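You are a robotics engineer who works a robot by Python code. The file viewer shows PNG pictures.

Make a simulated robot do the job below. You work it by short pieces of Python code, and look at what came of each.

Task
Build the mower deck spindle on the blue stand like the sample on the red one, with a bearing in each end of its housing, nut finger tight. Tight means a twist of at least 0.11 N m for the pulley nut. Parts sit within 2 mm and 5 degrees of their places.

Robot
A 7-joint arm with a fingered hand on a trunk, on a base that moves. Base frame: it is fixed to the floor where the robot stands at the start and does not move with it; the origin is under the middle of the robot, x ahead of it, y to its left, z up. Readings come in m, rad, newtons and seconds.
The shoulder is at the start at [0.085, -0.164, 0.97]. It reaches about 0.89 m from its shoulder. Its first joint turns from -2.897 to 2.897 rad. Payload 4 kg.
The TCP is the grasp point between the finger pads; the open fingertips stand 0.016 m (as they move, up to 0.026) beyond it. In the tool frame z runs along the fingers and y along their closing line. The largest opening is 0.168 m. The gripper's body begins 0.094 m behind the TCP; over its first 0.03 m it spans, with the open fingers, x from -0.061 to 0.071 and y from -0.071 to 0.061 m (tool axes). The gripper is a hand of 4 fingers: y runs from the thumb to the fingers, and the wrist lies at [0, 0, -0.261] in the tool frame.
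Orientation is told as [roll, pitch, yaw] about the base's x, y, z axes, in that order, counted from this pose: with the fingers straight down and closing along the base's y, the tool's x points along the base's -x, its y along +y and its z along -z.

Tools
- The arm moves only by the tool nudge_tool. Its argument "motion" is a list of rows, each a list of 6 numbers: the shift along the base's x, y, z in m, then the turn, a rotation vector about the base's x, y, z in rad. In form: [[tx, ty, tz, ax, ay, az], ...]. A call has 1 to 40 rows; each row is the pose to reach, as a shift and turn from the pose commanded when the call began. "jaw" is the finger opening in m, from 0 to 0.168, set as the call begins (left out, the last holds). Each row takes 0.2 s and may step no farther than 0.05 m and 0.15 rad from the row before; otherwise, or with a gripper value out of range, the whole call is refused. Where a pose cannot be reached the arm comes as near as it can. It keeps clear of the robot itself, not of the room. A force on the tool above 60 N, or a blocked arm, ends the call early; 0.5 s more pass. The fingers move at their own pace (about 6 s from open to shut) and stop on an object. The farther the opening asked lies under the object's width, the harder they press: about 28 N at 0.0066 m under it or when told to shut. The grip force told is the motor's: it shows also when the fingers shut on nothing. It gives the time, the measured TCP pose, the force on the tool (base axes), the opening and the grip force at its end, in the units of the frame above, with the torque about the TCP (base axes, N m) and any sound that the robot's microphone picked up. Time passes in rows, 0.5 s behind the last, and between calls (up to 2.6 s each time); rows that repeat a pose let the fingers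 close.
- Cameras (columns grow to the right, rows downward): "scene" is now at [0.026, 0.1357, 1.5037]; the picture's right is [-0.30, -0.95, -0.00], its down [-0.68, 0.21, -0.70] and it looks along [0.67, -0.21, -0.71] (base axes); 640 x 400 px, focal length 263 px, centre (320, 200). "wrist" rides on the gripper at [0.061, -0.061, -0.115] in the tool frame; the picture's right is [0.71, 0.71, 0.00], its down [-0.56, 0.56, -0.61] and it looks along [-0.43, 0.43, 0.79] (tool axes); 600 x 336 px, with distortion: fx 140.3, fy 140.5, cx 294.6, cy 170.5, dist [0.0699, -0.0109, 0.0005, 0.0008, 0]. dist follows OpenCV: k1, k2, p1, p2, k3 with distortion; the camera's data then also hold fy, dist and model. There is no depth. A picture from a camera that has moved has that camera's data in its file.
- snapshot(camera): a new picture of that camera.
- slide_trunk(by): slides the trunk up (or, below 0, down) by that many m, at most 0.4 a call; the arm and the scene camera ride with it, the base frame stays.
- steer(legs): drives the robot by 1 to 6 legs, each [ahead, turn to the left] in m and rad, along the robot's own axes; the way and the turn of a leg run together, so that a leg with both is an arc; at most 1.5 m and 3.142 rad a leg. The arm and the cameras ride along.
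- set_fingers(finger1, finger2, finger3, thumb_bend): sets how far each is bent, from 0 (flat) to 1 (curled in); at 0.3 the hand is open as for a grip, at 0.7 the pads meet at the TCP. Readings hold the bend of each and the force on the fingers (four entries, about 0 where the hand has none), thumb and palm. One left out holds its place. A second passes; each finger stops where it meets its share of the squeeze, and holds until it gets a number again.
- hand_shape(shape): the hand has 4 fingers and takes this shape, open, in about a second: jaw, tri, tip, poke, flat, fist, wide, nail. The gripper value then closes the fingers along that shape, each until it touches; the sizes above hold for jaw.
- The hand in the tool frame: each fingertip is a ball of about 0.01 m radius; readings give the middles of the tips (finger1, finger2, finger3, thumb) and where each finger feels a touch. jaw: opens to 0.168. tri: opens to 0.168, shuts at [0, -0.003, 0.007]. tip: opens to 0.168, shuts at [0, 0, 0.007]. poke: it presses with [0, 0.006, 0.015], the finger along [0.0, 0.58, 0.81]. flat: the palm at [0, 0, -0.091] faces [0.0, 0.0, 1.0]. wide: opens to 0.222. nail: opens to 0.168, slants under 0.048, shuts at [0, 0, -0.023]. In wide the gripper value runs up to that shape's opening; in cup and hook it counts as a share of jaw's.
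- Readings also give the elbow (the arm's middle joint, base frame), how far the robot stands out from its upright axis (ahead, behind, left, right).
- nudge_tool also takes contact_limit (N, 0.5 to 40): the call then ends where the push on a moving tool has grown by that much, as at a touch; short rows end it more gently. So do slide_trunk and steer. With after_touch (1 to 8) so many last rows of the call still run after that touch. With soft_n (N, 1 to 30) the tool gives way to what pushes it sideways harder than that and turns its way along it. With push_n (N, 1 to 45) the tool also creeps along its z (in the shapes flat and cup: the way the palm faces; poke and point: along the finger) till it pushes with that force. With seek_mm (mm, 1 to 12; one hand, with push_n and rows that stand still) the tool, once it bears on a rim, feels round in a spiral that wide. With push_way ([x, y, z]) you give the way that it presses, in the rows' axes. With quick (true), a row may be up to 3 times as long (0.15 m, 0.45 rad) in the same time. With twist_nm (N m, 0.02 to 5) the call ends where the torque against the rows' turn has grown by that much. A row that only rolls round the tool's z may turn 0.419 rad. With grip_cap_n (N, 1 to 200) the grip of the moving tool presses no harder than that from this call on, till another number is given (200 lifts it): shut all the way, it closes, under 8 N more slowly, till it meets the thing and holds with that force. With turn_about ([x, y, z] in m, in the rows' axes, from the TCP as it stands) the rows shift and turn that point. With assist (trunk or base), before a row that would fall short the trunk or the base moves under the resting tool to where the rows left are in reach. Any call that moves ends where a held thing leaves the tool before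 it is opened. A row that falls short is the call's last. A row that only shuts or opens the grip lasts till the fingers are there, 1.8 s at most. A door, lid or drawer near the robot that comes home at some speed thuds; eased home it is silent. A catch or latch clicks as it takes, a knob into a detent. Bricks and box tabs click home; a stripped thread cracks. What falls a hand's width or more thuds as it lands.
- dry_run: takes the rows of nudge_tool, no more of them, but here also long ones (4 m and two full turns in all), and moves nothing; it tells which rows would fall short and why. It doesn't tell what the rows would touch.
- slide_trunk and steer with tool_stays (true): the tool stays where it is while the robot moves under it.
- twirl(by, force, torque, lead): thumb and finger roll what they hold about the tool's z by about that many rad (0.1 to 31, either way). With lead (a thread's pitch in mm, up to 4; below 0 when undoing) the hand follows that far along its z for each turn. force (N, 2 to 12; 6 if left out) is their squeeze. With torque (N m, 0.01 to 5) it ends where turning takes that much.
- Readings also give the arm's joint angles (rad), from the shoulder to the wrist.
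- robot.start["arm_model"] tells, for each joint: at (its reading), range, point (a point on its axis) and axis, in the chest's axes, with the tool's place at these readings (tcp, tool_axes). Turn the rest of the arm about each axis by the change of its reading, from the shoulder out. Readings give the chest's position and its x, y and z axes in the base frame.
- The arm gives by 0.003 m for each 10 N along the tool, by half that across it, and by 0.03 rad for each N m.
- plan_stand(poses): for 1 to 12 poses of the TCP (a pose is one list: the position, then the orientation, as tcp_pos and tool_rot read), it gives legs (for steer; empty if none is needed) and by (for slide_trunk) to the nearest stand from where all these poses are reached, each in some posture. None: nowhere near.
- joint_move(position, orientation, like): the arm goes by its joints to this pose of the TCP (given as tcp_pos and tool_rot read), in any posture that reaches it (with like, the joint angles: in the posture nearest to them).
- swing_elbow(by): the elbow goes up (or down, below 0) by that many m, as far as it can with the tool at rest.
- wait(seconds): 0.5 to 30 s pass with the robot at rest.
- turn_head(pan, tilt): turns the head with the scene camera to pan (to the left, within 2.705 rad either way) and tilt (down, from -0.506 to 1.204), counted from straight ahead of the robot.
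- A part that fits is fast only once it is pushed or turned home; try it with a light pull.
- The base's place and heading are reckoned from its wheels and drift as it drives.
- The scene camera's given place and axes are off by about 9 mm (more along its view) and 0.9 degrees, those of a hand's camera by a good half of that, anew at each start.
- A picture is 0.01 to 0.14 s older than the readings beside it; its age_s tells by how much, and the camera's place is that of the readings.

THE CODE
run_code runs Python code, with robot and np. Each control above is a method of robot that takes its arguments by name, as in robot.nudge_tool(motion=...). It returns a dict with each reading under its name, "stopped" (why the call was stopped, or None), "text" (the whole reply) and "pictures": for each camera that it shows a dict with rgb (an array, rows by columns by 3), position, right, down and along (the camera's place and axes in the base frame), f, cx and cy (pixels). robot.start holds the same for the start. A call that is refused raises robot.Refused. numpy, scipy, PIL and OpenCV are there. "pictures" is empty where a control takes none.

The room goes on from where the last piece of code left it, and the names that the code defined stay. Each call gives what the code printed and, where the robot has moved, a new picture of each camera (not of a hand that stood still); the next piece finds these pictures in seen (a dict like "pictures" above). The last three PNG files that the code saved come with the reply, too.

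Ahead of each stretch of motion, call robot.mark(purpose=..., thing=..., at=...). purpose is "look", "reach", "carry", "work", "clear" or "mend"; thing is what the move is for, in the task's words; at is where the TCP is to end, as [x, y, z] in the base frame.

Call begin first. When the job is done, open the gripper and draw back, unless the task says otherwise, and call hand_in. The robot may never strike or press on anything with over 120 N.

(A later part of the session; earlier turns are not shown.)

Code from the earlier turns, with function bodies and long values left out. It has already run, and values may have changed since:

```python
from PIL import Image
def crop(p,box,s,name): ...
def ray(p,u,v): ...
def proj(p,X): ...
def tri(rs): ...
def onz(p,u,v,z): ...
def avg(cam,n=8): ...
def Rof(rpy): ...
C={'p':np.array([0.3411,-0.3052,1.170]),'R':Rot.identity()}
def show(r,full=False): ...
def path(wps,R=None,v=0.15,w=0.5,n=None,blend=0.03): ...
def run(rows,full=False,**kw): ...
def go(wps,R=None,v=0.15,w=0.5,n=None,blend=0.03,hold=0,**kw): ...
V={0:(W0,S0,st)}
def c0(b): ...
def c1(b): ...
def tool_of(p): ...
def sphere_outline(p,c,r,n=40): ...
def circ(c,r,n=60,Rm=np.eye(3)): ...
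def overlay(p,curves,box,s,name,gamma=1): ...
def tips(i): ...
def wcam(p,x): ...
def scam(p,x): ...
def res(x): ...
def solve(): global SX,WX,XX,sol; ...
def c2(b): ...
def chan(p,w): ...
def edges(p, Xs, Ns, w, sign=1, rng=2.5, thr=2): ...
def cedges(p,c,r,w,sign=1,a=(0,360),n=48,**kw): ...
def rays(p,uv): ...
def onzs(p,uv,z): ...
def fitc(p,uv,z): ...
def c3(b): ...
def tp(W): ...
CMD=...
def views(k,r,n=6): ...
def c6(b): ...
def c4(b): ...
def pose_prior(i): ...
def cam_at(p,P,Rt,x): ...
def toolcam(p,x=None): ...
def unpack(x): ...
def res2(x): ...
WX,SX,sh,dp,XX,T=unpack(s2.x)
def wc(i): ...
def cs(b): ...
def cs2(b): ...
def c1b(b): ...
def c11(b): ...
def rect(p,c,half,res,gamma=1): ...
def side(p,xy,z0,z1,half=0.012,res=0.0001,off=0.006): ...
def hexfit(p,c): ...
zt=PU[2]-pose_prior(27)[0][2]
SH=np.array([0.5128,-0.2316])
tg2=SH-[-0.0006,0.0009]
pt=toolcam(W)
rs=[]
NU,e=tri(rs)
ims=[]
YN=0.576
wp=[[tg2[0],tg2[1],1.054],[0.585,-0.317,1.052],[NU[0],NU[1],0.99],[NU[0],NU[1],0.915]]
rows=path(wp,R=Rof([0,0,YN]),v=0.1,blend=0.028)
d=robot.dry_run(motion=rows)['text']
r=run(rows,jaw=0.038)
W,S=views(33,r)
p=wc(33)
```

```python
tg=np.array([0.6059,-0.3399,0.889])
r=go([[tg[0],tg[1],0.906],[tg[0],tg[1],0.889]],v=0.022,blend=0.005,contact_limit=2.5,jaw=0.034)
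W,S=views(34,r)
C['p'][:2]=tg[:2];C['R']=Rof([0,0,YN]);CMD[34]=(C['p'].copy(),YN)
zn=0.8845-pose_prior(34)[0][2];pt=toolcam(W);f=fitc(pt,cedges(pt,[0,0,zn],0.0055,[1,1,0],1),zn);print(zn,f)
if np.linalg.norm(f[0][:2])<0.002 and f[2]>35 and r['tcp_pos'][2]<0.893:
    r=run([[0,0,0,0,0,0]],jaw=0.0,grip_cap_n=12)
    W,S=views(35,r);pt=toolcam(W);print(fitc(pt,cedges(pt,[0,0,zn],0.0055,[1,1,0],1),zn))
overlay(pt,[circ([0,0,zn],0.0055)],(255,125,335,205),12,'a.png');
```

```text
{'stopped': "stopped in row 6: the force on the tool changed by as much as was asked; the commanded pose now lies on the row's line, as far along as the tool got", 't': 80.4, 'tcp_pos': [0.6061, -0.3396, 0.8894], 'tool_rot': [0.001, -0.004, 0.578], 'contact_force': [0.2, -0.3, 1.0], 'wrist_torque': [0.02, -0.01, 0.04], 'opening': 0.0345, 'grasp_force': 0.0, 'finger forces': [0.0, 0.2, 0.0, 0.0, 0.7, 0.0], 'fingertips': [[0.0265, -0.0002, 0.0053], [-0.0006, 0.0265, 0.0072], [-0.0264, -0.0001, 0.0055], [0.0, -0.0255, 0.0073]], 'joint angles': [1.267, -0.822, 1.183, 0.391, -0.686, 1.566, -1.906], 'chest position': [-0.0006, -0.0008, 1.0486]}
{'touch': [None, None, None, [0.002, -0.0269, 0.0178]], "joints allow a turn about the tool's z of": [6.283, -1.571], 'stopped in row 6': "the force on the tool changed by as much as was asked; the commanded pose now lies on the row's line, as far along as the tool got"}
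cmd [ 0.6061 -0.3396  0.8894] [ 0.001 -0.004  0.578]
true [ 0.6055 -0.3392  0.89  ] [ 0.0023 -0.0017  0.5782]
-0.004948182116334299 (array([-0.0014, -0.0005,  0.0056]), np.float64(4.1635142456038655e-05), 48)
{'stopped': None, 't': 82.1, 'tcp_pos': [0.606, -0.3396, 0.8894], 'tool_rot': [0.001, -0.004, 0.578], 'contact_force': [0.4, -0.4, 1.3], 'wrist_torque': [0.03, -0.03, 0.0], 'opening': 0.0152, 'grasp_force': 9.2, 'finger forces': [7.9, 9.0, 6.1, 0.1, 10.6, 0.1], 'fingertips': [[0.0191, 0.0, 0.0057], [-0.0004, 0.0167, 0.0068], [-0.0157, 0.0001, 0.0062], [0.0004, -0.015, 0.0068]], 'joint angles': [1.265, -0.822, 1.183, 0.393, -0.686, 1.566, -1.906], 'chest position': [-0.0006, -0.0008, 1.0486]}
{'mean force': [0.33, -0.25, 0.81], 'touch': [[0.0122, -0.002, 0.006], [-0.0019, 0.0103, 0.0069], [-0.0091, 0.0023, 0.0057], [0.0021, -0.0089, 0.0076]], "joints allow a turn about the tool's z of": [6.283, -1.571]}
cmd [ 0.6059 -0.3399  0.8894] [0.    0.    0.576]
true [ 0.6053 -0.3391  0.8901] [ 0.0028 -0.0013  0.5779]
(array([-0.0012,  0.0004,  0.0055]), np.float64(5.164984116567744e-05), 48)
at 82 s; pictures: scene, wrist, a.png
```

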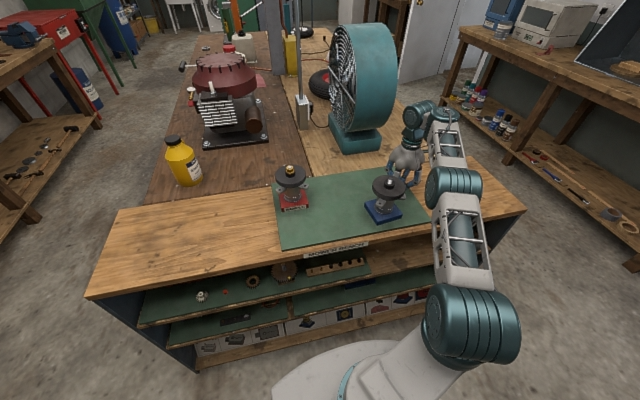

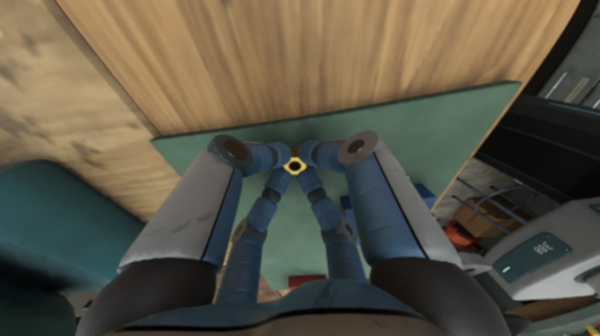

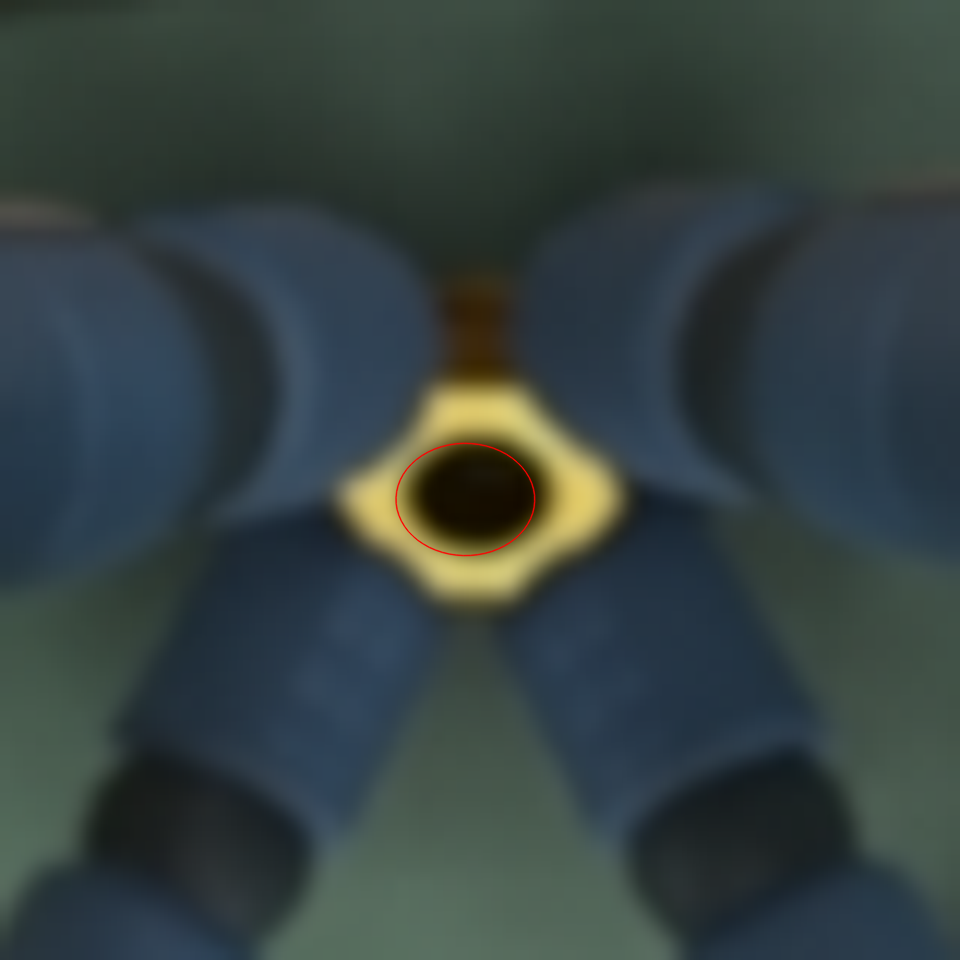

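```python
def rz(a,v): return np.array([np.cos(a)*v[0]-np.sin(a)*v[1],np.sin(a)*v[0]+np.cos(a)*v[1]])
Y0=0.7;off=np.array([-0.0012,0.0005])
t3=SH-rz(Y0,off)
robot.mark(purpose='carry',thing='pulley nut',at=[t3[0],t3[1],1.031])
wp=[[tg[0],tg[1],0.99],[0.585,-0.317,1.052],[t3[0],t3[1],1.052]]
rows=path(wp,R=Rof([0,0,Y0]),v=0.1,blend=0.03);d=robot.dry_run(motion=rows)['text'];print(d)
assert 'every row' in d
r=run(rows)
W,S=views(36,r);pt=toolcam(W);print(fitc(pt,cedges(pt,[off[0],off[1],zn],0.0055,[1,1,0],1),zn),pose_prior(36)[0]);p=wc(36)
print(fitc(p,cedges(p,[SH[0],SH[1],0.990],0.0465,[-.5,1,-.5],1,thr=3),0.990))
overlay(p,[circ([SH[0],SH[1],1.0024],0.015),circ([SH[0],SH[1],0.990],0.0465)],(235,80,355,200),9,'a.png',0.7);
crop(S,(350,130,430,230),10,'b.png')
```

```text
every row is in reach
fingertips at the last pose, as now bent (base frame): [[0.499, -0.244, 1.046], [0.503, -0.219, 1.045], [0.526, -0.222, 1.046], [0.524, -0.244, 1.045]]
{'stopped': None, 't': 85.5, 'tcp_pos': [0.5144, -0.232, 1.052], 'tool_rot': [-0.006, 0.003, 0.7], 'contact_force': [-1.1, -0.1, -0.7], 'wrist_torque': [-0.01, 0.02, -0.05], 'opening': 0.0145, 'grasp_force': 12.4, 'finger forces': [11.4, 12.4, 8.7, 0.0, 13.9, 0.1], 'fingertips': [[0.0181, -0.0005, 0.0062], [-0.0004, 0.0167, 0.0068], [-0.0157, 0.0001, 0.0062], [0.0004, -0.015, 0.0068]], 'joint angles': [1.201, -0.862, 0.414, 1.148, -0.902, 1.576, -1.707], 'chest position': [-0.0003, -0.0007, 1.0484]}
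{'touch': [[0.0129, -0.0023, 0.0056], [-0.0014, 0.0111, 0.0074], [-0.01, 0.0019, 0.0058], [0.002, -0.0099, 0.0072]], "joints allow a turn about the tool's z of": [6.283, -1.571]}
cmd [ 0.514  -0.2312  1.052 ] [0.  0.  0.7]
true [ 0.5158 -0.2301  1.0526] [-0.0038 -0.0017  0.6991]
(array([-0.0011,  0.0002,  0.0056]), np.float64(0.00010699559120739416), 48) [ 0.5147 -0.2311  1.052 ]
(array([ 0.5139, -0.2326,  0.046 ]), np.float64(0.0003880893381170286), 12)
at 85 s; pictures: scene, wrist, a.png, b.png
```

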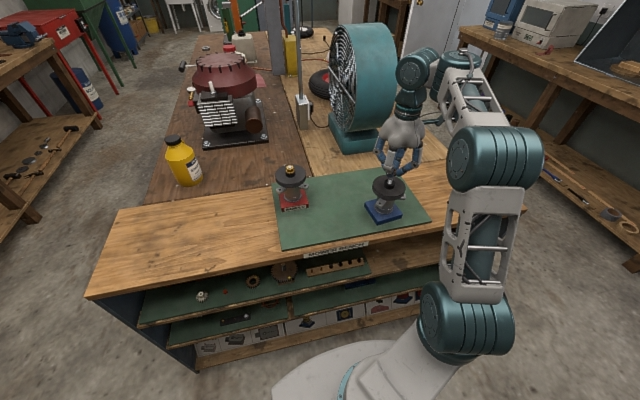

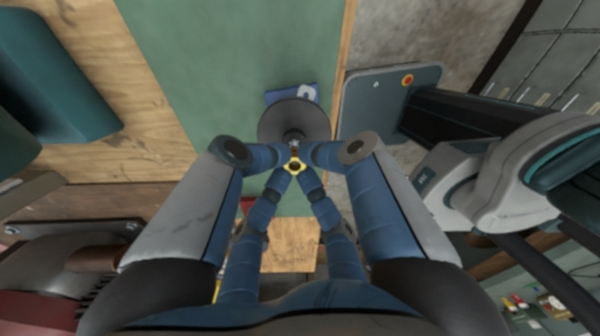

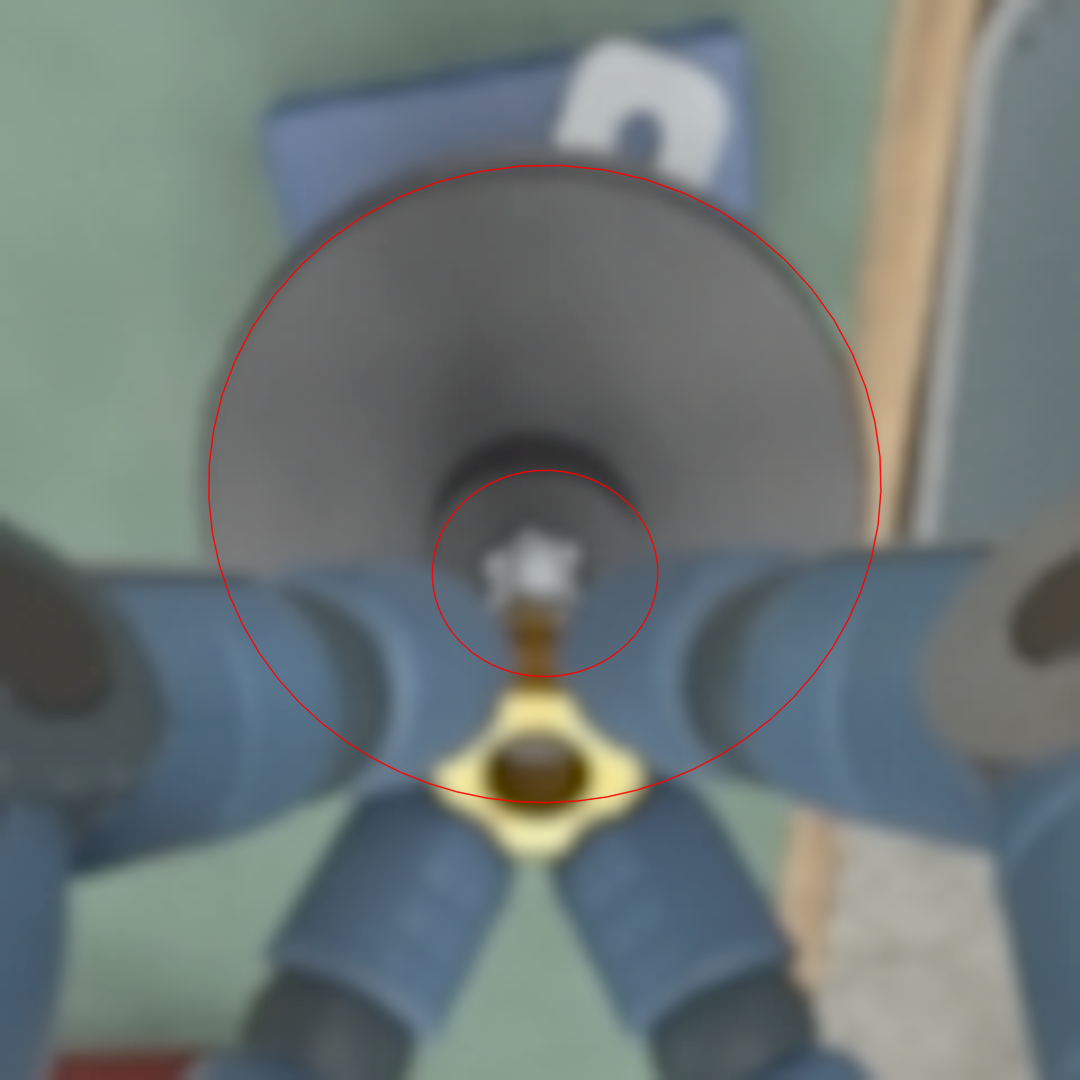

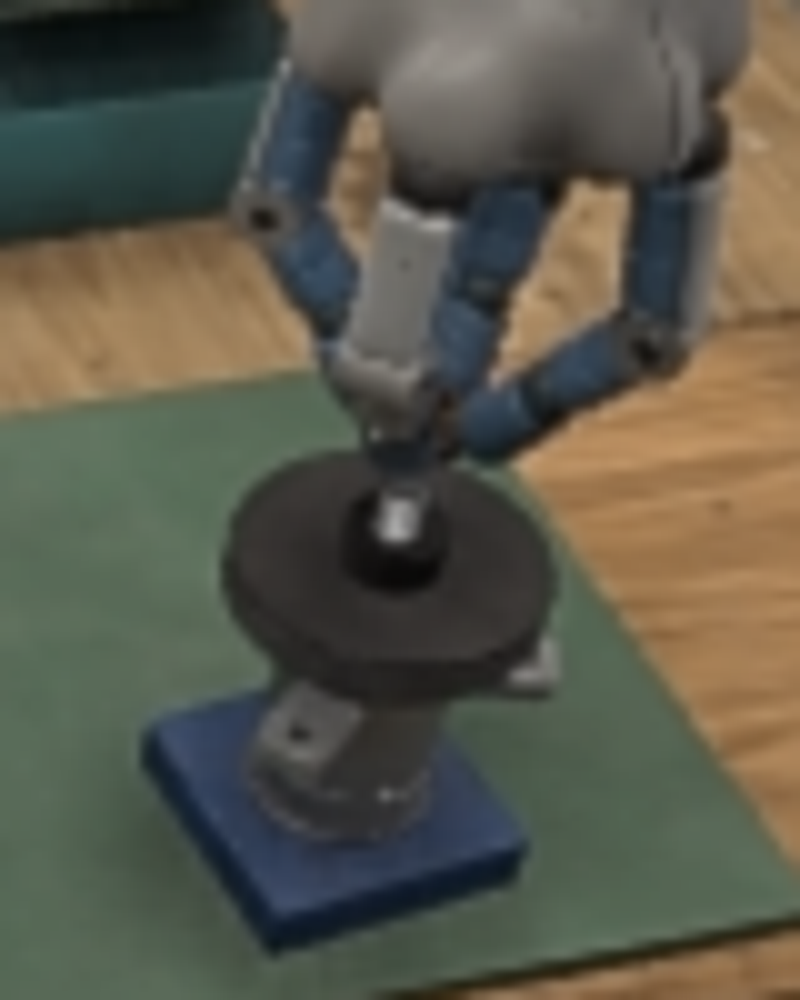

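```python
t3=t3+[0.0002,0]
r=go([[t3[0],t3[1],1.026]],v=0.016,contact_limit=3)
W,S=views(37,r);pt=toolcam(W)
C['p'][:2]=t3;C['R']=Rof([0,0,Y0]);CMD[37]=(C['p'].copy(),Y0)
print(fitc(pt,cedges(pt,[off[0],off[1],zn],0.0055,[1,1,0],1),zn),pose_prior(37)[0]);p=wc(37)
overlay(p,[circ([SH[0],SH[1],1.0024],0.015),circ([SH[0],SH[1],0.990],0.0465)],(235,90,355,210),9,'a.png',0.7);
crop(S,(360,150,420,215),14,'b.png')
print(robot.dry_run(motion=[[0,0,0,0,0,-a] for a in np.linspace(0.4,6.283,16)])['text'])
```

```text
{'stopped': "stopped in row 9: the force on the tool changed by as much as was asked; the commanded pose now lies on the row's line, as far along as the tool got", 't': 88.1, 'tcp_pos': [0.5145, -0.2307, 1.0267], 'tool_rot': [-0.005, 0.003, 0.7], 'contact_force': [0.5, 0.5, 1.2], 'wrist_torque': [0.0, 0.0, 0.01], 'opening': 0.0146, 'grasp_force': 11.8, 'finger forces': [11.6, 12.4, 8.6, 0.0, 14.6, 0.1], 'fingertips': [[0.0181, -0.0005, 0.0062], [-0.0004, 0.0167, 0.0068], [-0.0157, 0.0001, 0.0062], [0.0004, -0.015, 0.0068]], 'joint angles': [1.386, -1.08, 0.571, 0.995, -1.0, 1.574, -1.574], 'chest position': [-0.0006, -0.0007, 1.0484]}
{'touch': [[0.0121, -0.002, 0.0056], [-0.0017, 0.0113, 0.0064], [-0.0091, 0.0017, 0.0063], [0.001, -0.0101, 0.0069]], "joints allow a turn about the tool's z of": [6.283, -1.745], 'stopped in row 9': "the force on the tool changed by as much as was asked; the commanded pose now lies on the row's line, as far along as the tool got"}
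cmd [ 0.5145 -0.2307  1.0267] [-0.005  0.003  0.7  ]
true [ 0.5145 -0.2304  1.028 ] [-0.0031  0.0004  0.6989]
(array([-0.0012, -0.    ,  0.0058]), np.float64(0.00011698998180692012), 41) [ 0.5144 -0.2308  1.027 ]
every row is in reach
fingertips at the last pose, as now bent (base frame): [[0.5, -0.244, 1.022], [0.503, -0.219, 1.021], [0.526, -0.222, 1.022], [0.524, -0.244, 1.021]]
at 88 s; pictures: scene, wrist, a.png, b.png
```

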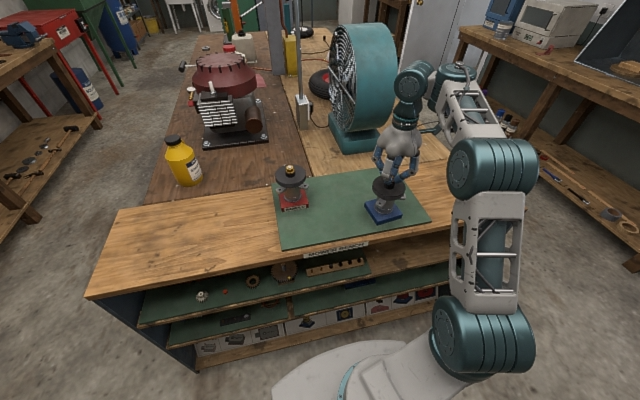

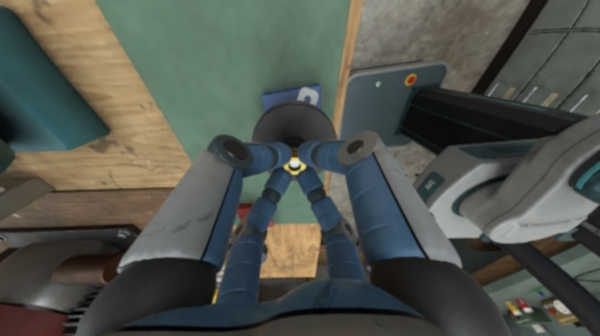

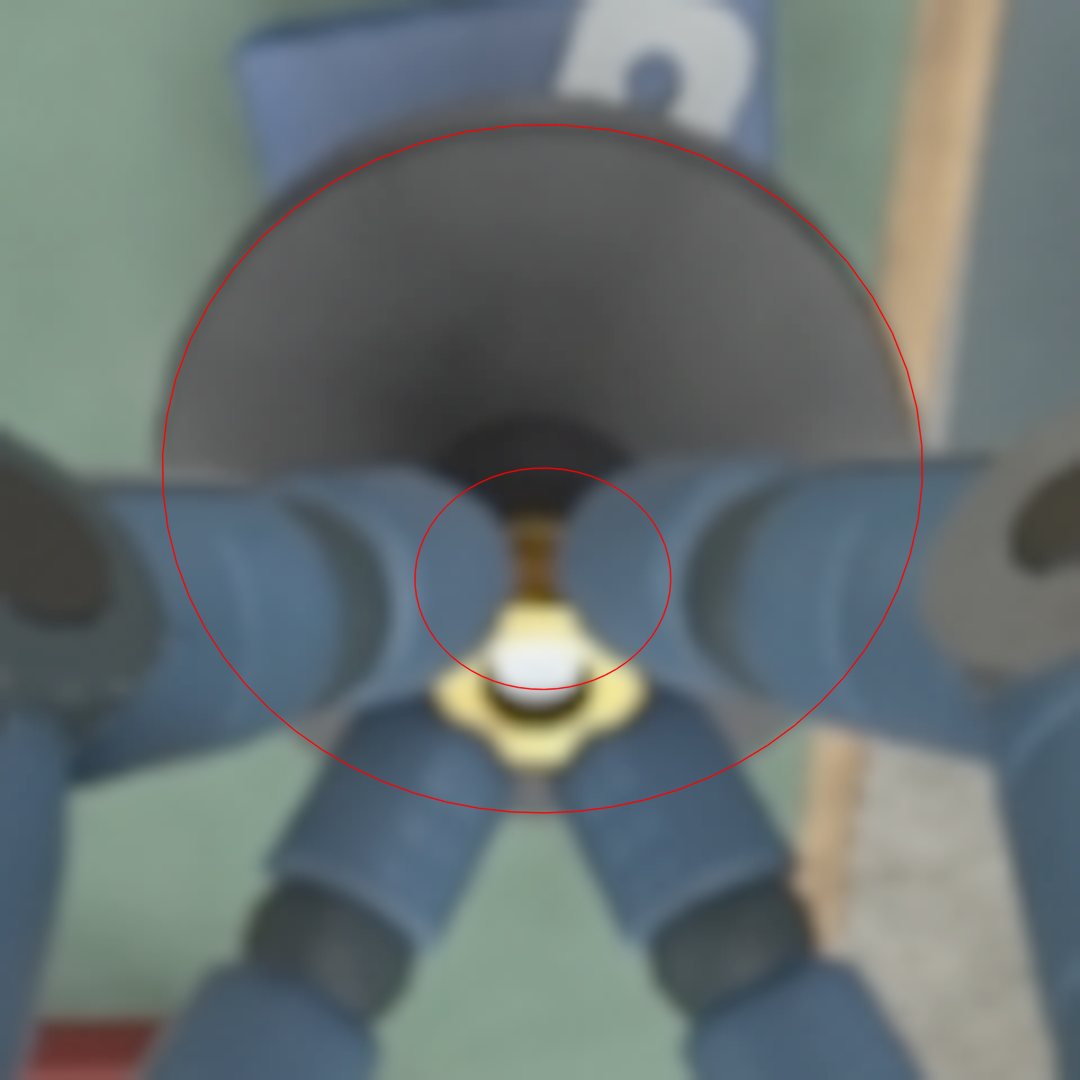

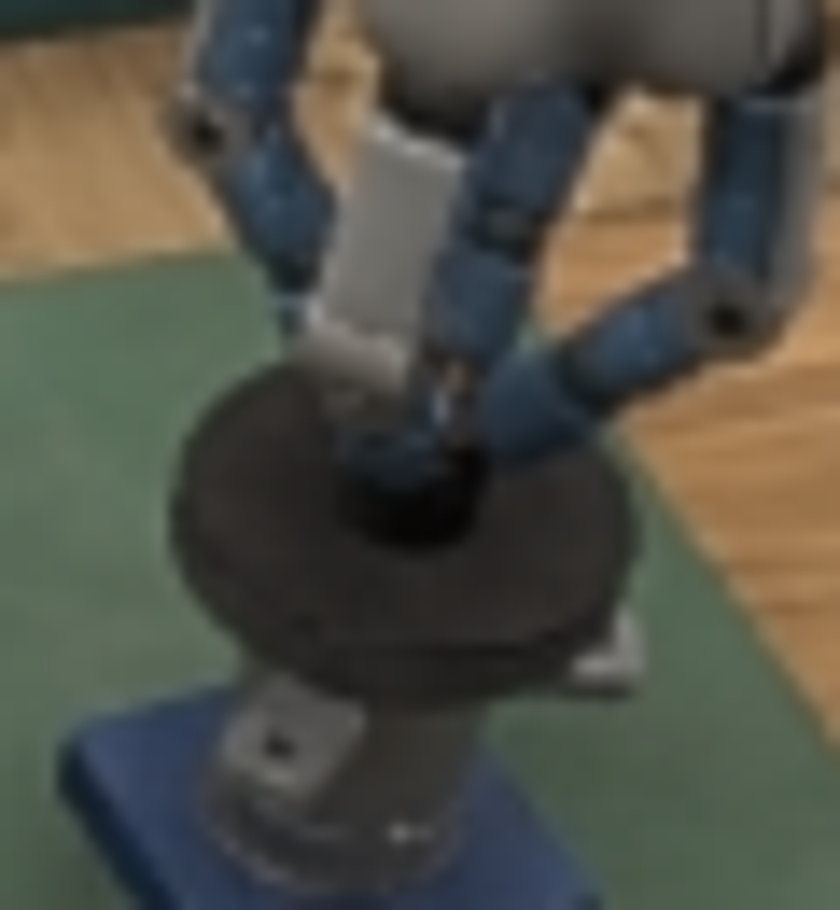

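```python
off=np.array([-0.0011,0.0002]);YAW=Y0
AX=t3+rz(Y0,off);print(AX)
def turn_rows(a,step):
    n=int(np.ceil(abs(a)/step))+1;w=np.ones(n);w[0]=w[-1]=0.5
    return [[0,0,0,0,0,float(x)] for x in np.cumsum(w)/w.sum()*a]
robot.mark(purpose='work',thing='pulley nut',at=[AX[0],AX[1],1.020])
A=np.radians(300)
try:
    r=robot.nudge_tool(motion=turn_rows(-A,0.28),turn_about=[*map(float,rz(YAW,off)),0.0],push_n=3,twist_nm=0.2)
    show(r,True)
    if not r['stopped']: YAW-=A
    C['p']=np.r_[AX-rz(YAW,off),r['tcp_pos'][2]];C['R']=Rof([0,0,YAW])
    W,S=views(38,r);pt=toolcam(W)
    overlay(pt,[circ([off[0],off[1],zn],0.0055)],(235,90,355,210),9,'a.png',0.8)
except robot.Refused as e: print('refused',e)
```

```text
[ 0.5133 -0.2318]
t: 92.6
tcp_pos: [0.5137, -0.2313, 1.0247]
tool_rot: [-0.006, -0.001, 1.744]
contact_force: [0.2, 0.2, 3.9]
wrist_torque: [0.04, 0.01, -0.01]
opening: 0.0145
grasp_force: 11.6
shape: jaw
bend: [0.66, 0.66, 0.67, 0.67]
finger forces: [12.1, 12.5, 8.6, 0.1, 14.5, 0.0]
fingertips: [[0.0181, -0.0005, 0.0062], [-0.0004, 0.0167, 0.0068], [-0.0157, 0.0001, 0.0062], [0.0004, -0.015, 0.0068]]
touch: [[0.0112, -0.0021, 0.0061], [-0.001, 0.0109, 0.0074], [-0.0088, 0.0024, 0.006], [0.0023, -0.0094, 0.0072]]
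joint angles: [1.299, -1.297, 0.585, 0.977, 1.293, 1.574, 1.676]
elbow: [0.2797, -0.1596, 1.2471]
joints allow a turn about the tool's z of: [1.396, -6.283]
trunk travel left (down, up): [-0.534, 0.056]
robot x, y, heading: [-0.0, 0.0033, 0.0]
stands out: [0.607, 0.255, 0.267, 0.304]
chest position: [-0.0007, -0.0006, 1.0484]
chest axes: [[1.0, -0.0001, 0.0001], [0.0001, 1.0, -0.0001], [-0.0001, 0.0001, 1.0]]
head pan, tilt: [-0.305, 0.789]
true [ 0.5128 -0.2294  1.0266] [-0.006  -0.0025  1.744 ]
at 93 s; pictures: scene, wrist, a.png
```

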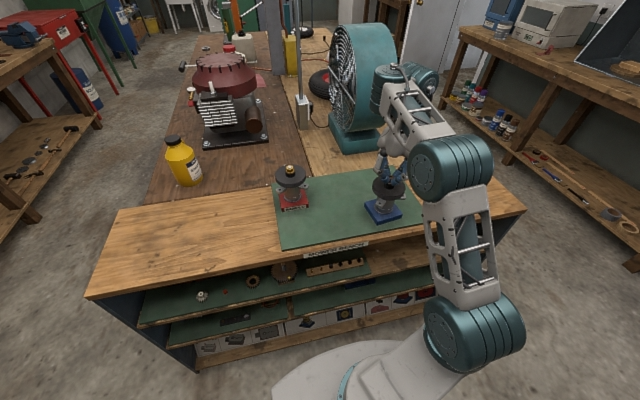

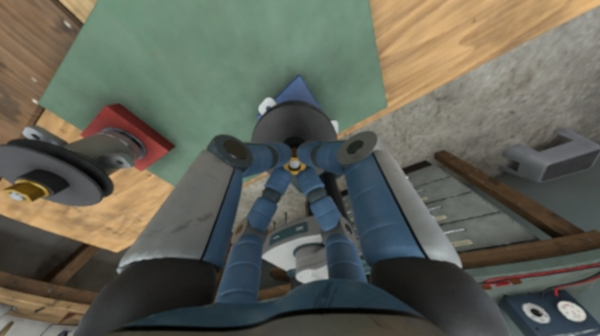

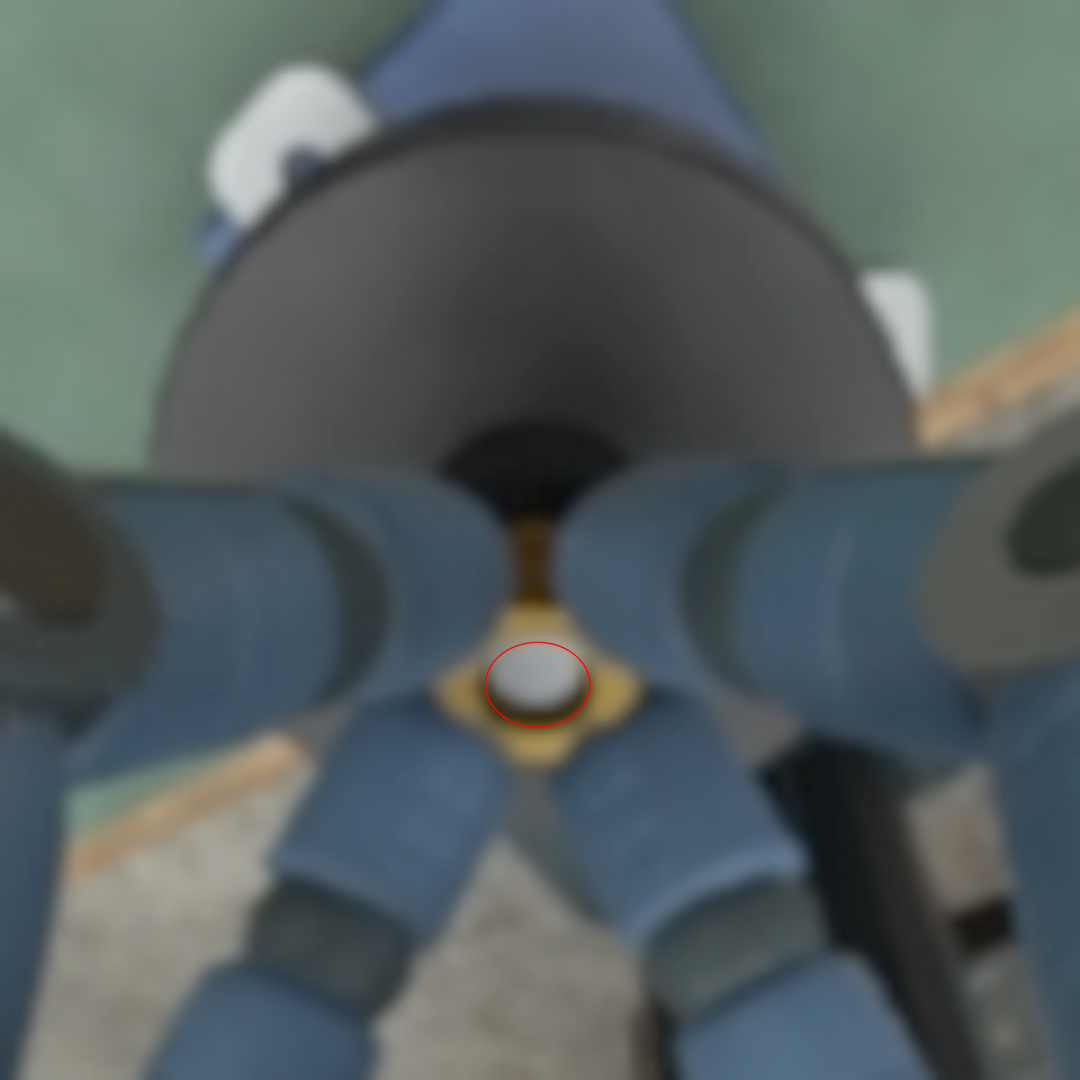

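```python
def back(A,sh):
    sh=[float(x) for x in sh];n=int(np.ceil((A-0.14-0.2)/0.41))
    ang=[0.14]+list(np.linspace(0.14,A-0.2,n+1)[1:])+[A]
    r=robot.nudge_tool(motion=[[0.]*6]+[sh+[0.,0.,float(a)] for a in ang],jaw=0.031);show(r);return r
robot.mark(purpose='work',thing='pulley nut',at=[AX[0],AX[1],1.026])
r=back(A,[*rz(YAW,off),0.0015]);YAW+=A
C['p']=np.r_[AX,r['tcp_pos'][2]];C['R']=Rof([0,0,YAW])
W,S=views(39,r);pt=toolcam(W)
overlay(pt,[circ([0,0,zn],0.0055),circ([0,0,zn],0.011)],(255,125,335,205),12,'a.png',0.8);
```

```text
{'stopped': None, 't': 96.7, 'tcp_pos': [0.5142, -0.2322, 1.0258], 'tool_rot': [-0.003, 0.0, 0.706], 'contact_force': [-0.7, 0.5, -0.1], 'wrist_torque': [-0.01, 0.01, -0.02], 'opening': 0.0322, 'grasp_force': 0.1, 'finger forces': [0.0, 0.1, 0.1, 0.2, 0.0, 0.0], 'fingertips': [[0.0246, 0.0002, 0.006], [0.0003, 0.0248, 0.0077], [-0.0255, 0.0006, 0.0066], [0.0001, -0.025, 0.0073]], 'joint angles': [1.37, -1.052, 0.572, 0.993, -1.051, 1.573, -1.543], 'chest position': [-0.0005, -0.0008, 1.0481]}
{"joints allow a turn about the tool's z of": [6.283, -1.745]}
true [ 0.5148 -0.2314  1.0268] [-0.0017 -0.002   0.7056]
at 97 s; pictures: scene, wrist, a.png
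```

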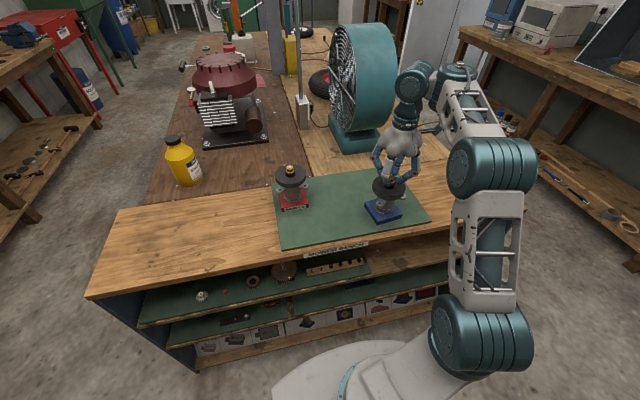

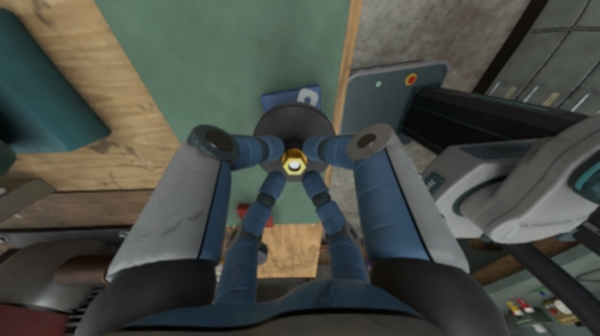

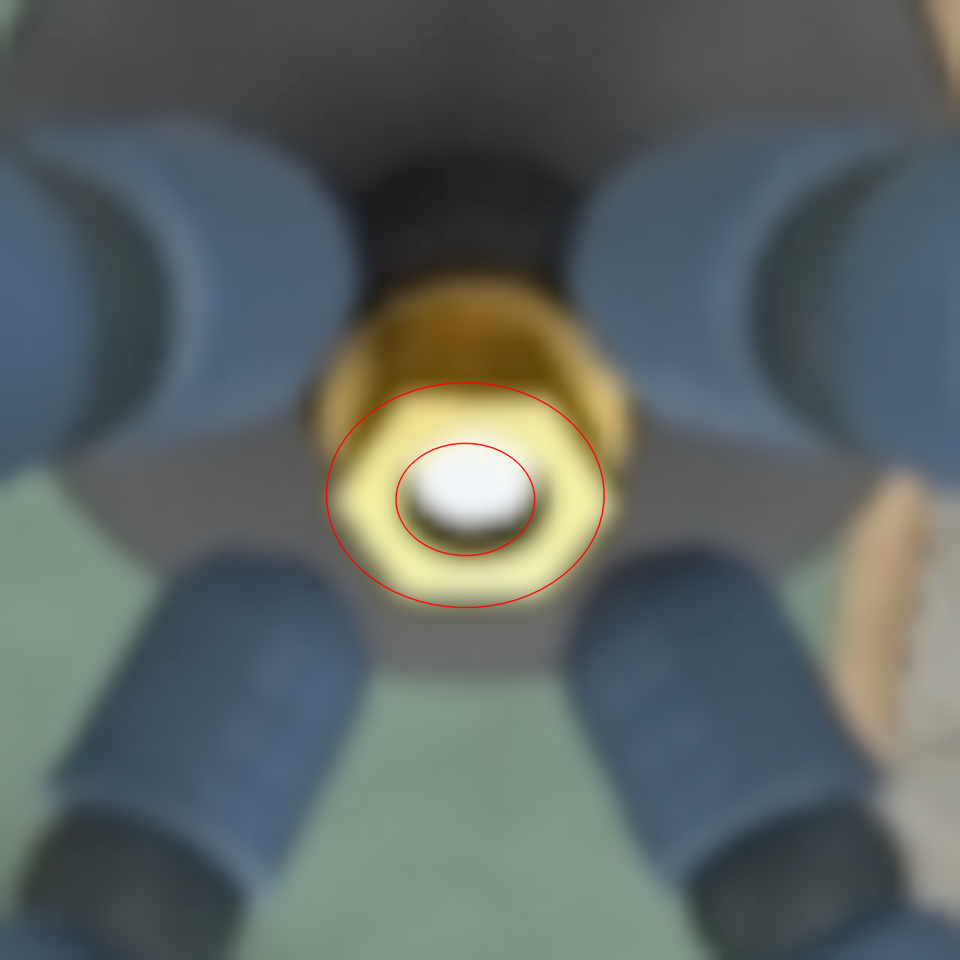

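```python
off=np.array([-0.0006,0.0005]);A=2*np.pi
def stroke(A,step=0.33,cap=14,tw=0.2,push=2):
    r=robot.nudge_tool(motion=[[0.]*6]+turn_rows(-A,step),turn_about=[*map(float,rz(YAW,off)),0.0],push_n=push,twist_nm=tw,jaw=0.0,grip_cap_n=cap);show(r);return r
r=stroke(A)
C['p']=np.r_[AX,r['tcp_pos'][2]];C['R']=Rof(r['tool_rot'])
W,S=views(40,r);pt=toolcam(W)
overlay(pt,[circ([0,0,zn],0.0055),circ([0,0,zn],0.011)],(255,125,335,205),10,'b.png',0.8);
if not r['stopped']:
    r=back(A,[0,0,0.0008])
    C['p']=np.r_[AX,r['tcp_pos'][2]];C['R']=Rof(r['tool_rot'])
    W,S=views(41,r);pt=toolcam(W)
    overlay(pt,[circ([0,0,zn],0.0055),circ([0,0,zn],0.011)],(255,125,335,205),10,'a.png',0.8);
```

```text
{'stopped': None, 't': 103.0, 'tcp_pos': [0.5122, -0.2336, 1.0231], 'tool_rot': [0.005, -0.001, 0.693], 'contact_force': [0.9, -1.4, 4.0], 'wrist_torque': [-0.02, 0.03, 0.02], 'opening': 0.0158, 'grasp_force': 14.2, 'finger forces': [12.3, 14.4, 12.4, 0.0, 15.4, 0.1], 'fingertips': [[0.0167, -0.0003, 0.0062], [0.0005, 0.0167, 0.0068], [-0.0167, 0.0003, 0.0064], [-0.0001, -0.0162, 0.0059]], 'joint angles': [1.187, -1.175, 0.583, 0.99, 1.48, 1.574, 2.527], 'chest position': [-0.0006, -0.0008, 1.0482]}
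{'touch': [[0.0096, -0.0018, 0.006], [-0.0017, 0.0107, 0.0075], [-0.0099, 0.0017, 0.0059], [0.0013, -0.0102, 0.0055]], "joints allow a turn about the tool's z of": [0.349, -6.283]}
true [ 0.5148 -0.232   1.0238] [ 0.0062 -0.002   0.6923]
{'stopped': None, 't': 107.7, 'tcp_pos': [0.5132, -0.2329, 1.0228], 'tool_rot': [-0.004, 0.0, 0.703], 'contact_force': [0.0, -1.1, -0.1], 'wrist_torque': [-0.01, 0.03, 0.03], 'opening': 0.0313, 'grasp_force': 0.0, 'finger forces': [0.0, 0.1, 0.0, 0.0, 0.1, 0.0], 'fingertips': [[0.0247, -0.0008, 0.0066], [0.0005, 0.0258, 0.007], [-0.0248, 0.0001, 0.0069], [-0.0007, -0.0239, 0.0065]], 'joint angles': [1.332, -0.993, 0.595, 0.97, -1.237, 1.574, -1.377], 'chest position': [-0.0005, -0.0007, 1.0491]}
{"joints allow a turn about the tool's z of": [6.283, -1.745]}
true [ 0.5129 -0.2318  1.0251] [-0.0045 -0.0007  0.7043]
at 108 s; pictures: scene, wrist, b.png, a.png
```

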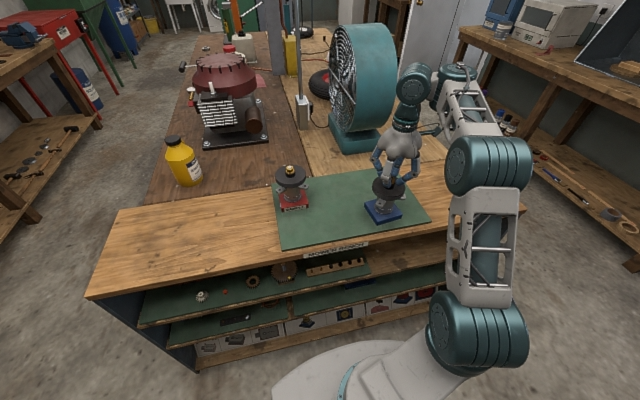

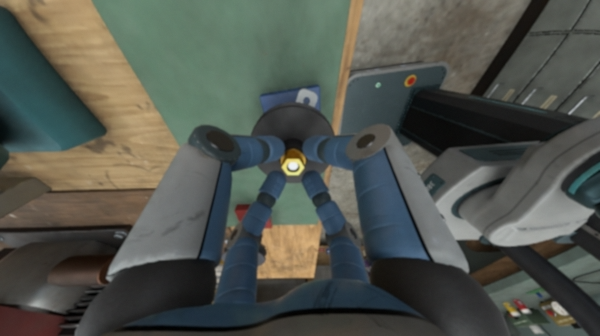

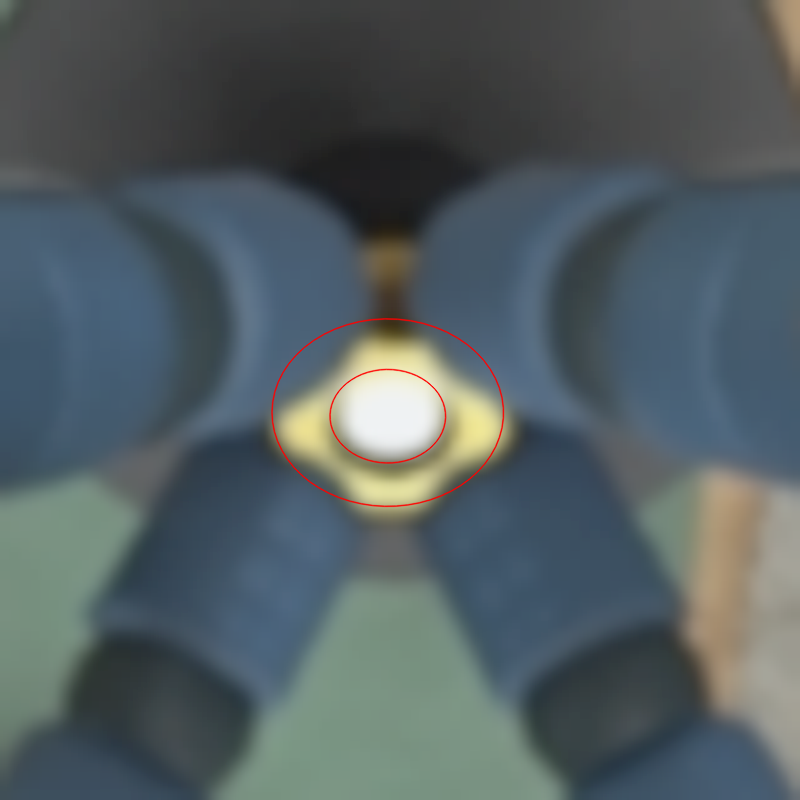

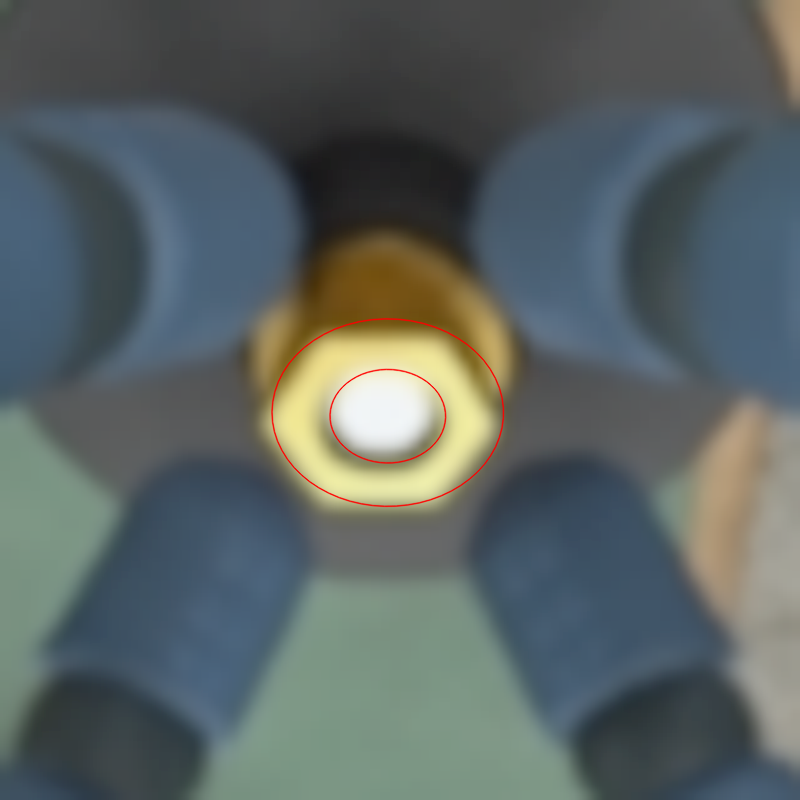

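```python
off=np.array([0.0002,0.0001])
def look(k,r,name):
    C['p']=np.r_[AX,r['tcp_pos'][2]];C['R']=Rof(r['tool_rot'])
    W,S=views(k,r);pt=toolcam(W)
    overlay(pt,[circ([0,0,zn],0.0055),circ([0,0,zn],0.011)],(255,125,335,205),10,name,0.8)
r=stroke(A);look(42,r,'b.png')
if not r['stopped']:
    r=back(A,[0,0,0.002]);look(43,r,'a.png')
    crop(V[43][1],(360,150,420,215),14,'c.png')
```

```text
{'stopped': None, 't': 114.1, 'tcp_pos': [0.5117, -0.2328, 1.0207], 'tool_rot': [0.004, -0.001, 0.693], 'contact_force': [1.0, 0.2, 4.0], 'wrist_torque': [0.0, -0.05, -0.01], 'opening': 0.0162, 'grasp_force': 14.4, 'finger forces': [12.9, 14.2, 13.4, 0.1, 13.8, 0.1], 'fingertips': [[0.0171, -0.0003, 0.0055], [0.0001, 0.0172, 0.0074], [-0.018, 0.0001, 0.0056], [0.0001, -0.0166, 0.0057]], 'joint angles': [1.23, -1.223, 0.607, 0.962, 1.477, 1.573, 2.538], 'chest position': [-0.0006, -0.0006, 1.0491]}
{'touch': [[0.0103, -0.0018, 0.005], [-0.0023, 0.0095, 0.0068], [-0.0096, 0.0016, 0.0054], [0.0014, -0.0104, 0.0057]], "joints allow a turn about the tool's z of": [0.349, -6.283]}
true [ 0.5131 -0.2306  1.0218] [ 0.0035 -0.0025  0.6944]
{'stopped': None, 't': 119.2, 'tcp_pos': [0.5132, -0.2317, 1.0214], 'tool_rot': [-0.004, -0.002, 0.702], 'contact_force': [0.0, 0.0, 0.5], 'wrist_torque': [0.05, -0.01, 0.03], 'opening': 0.0314, 'grasp_force': 0.0, 'finger forces': [0.1, 0.0, 0.1, 0.0, 0.0, 0.1], 'fingertips': [[0.0244, 0.0001, 0.0061], [-0.0001, 0.0248, 0.0074], [-0.0251, 0.0003, 0.0072], [0.0009, -0.0249, 0.0061]], 'joint angles': [1.354, -1.023, 0.607, 0.956, -1.22, 1.573, -1.386], 'chest position': [-0.0014, -0.0007, 1.0505]}
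{"joints allow a turn about the tool's z of": [6.283, -1.745]}
true [ 0.5141 -0.2302  1.0217] [-0.0042 -0.0031  0.7041]
at 119 s; pictures: scene, wrist, b.png, a.png, c.png
```

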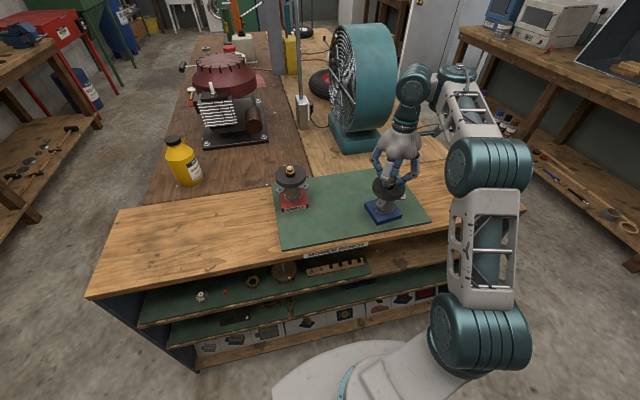

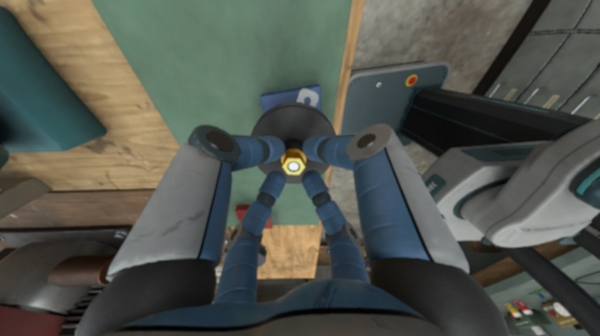

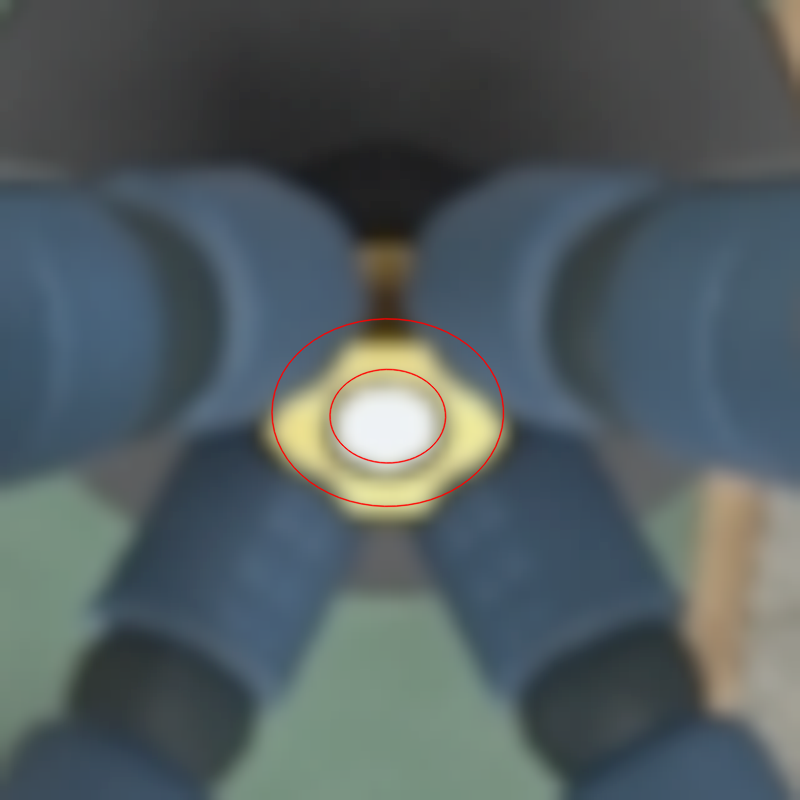

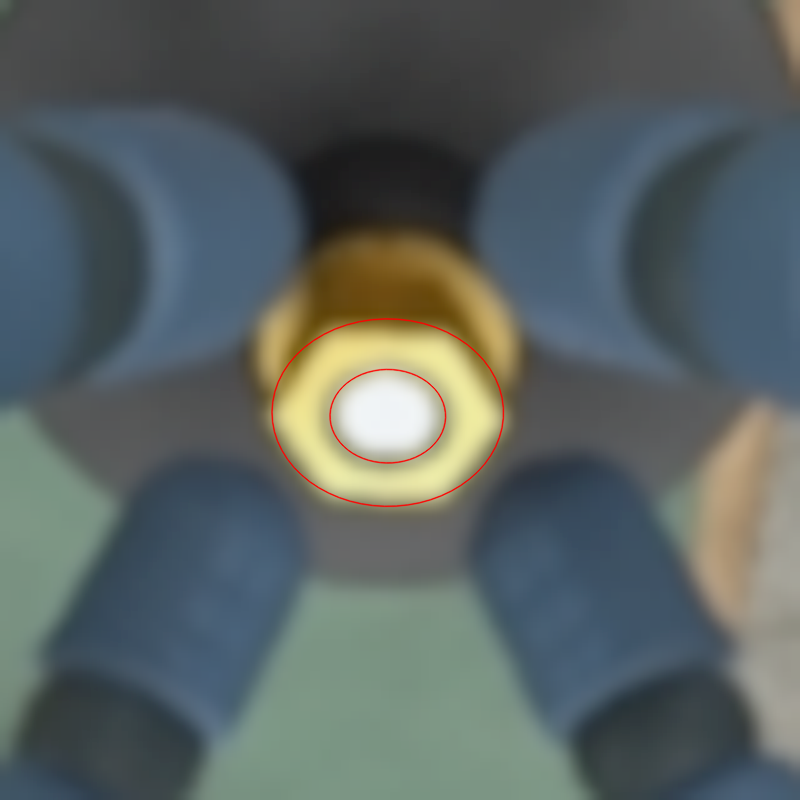

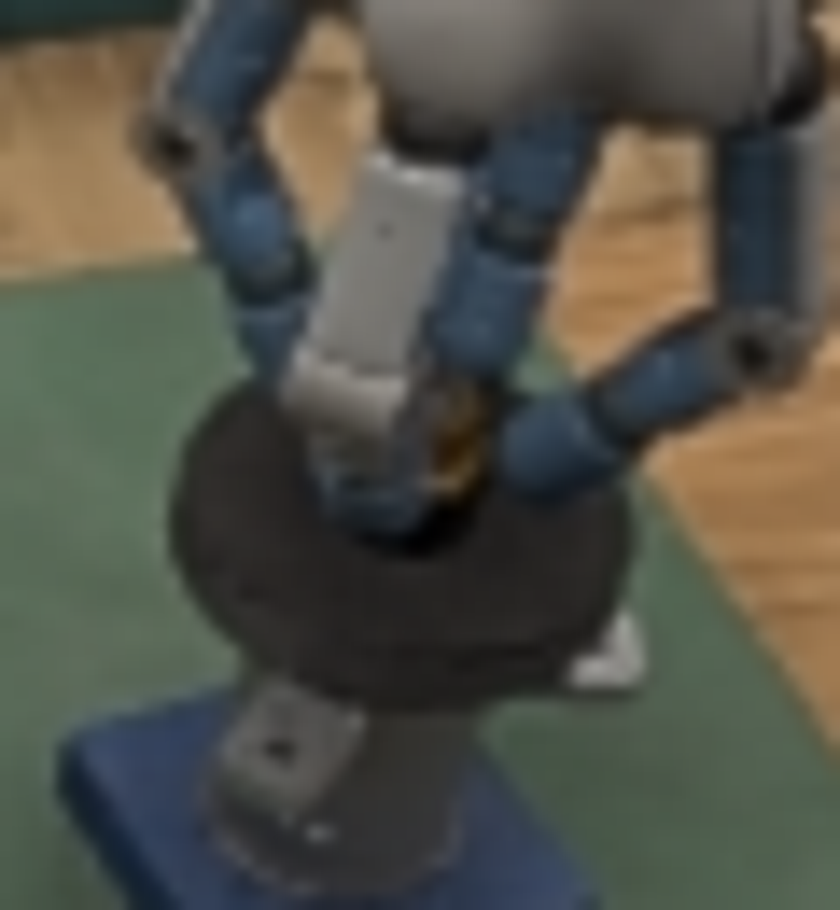

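```python
SA=XX['samp'][:2].copy()
ims=[]
for i in(13,26,38):
    im,az=side(wc(i),SA+[0,0.002],0.975,1.035,half=0.022,res=0.0001,off=0.0);print(i,az,wc(i)['position']);im=(255*(im/255.)**0.6).astype(np.uint8)
    for z in(1.00,1.01,1.02): im[int(round((1.035-z)/0.0001)),::4]=(255,0,0)
    ims.append(im)
Image.fromarray(np.hstack(ims)).save('a.png')
```

```text
13 -102.74426196318112 [ 0.5738 -0.2882  1.0443]
26 -104.82930349703582 [ 0.5984 -0.1485  1.0338]
38 -102.75803328767645 [ 0.5763 -0.2767  1.1278]
at 119 s; pictures: a.png
```

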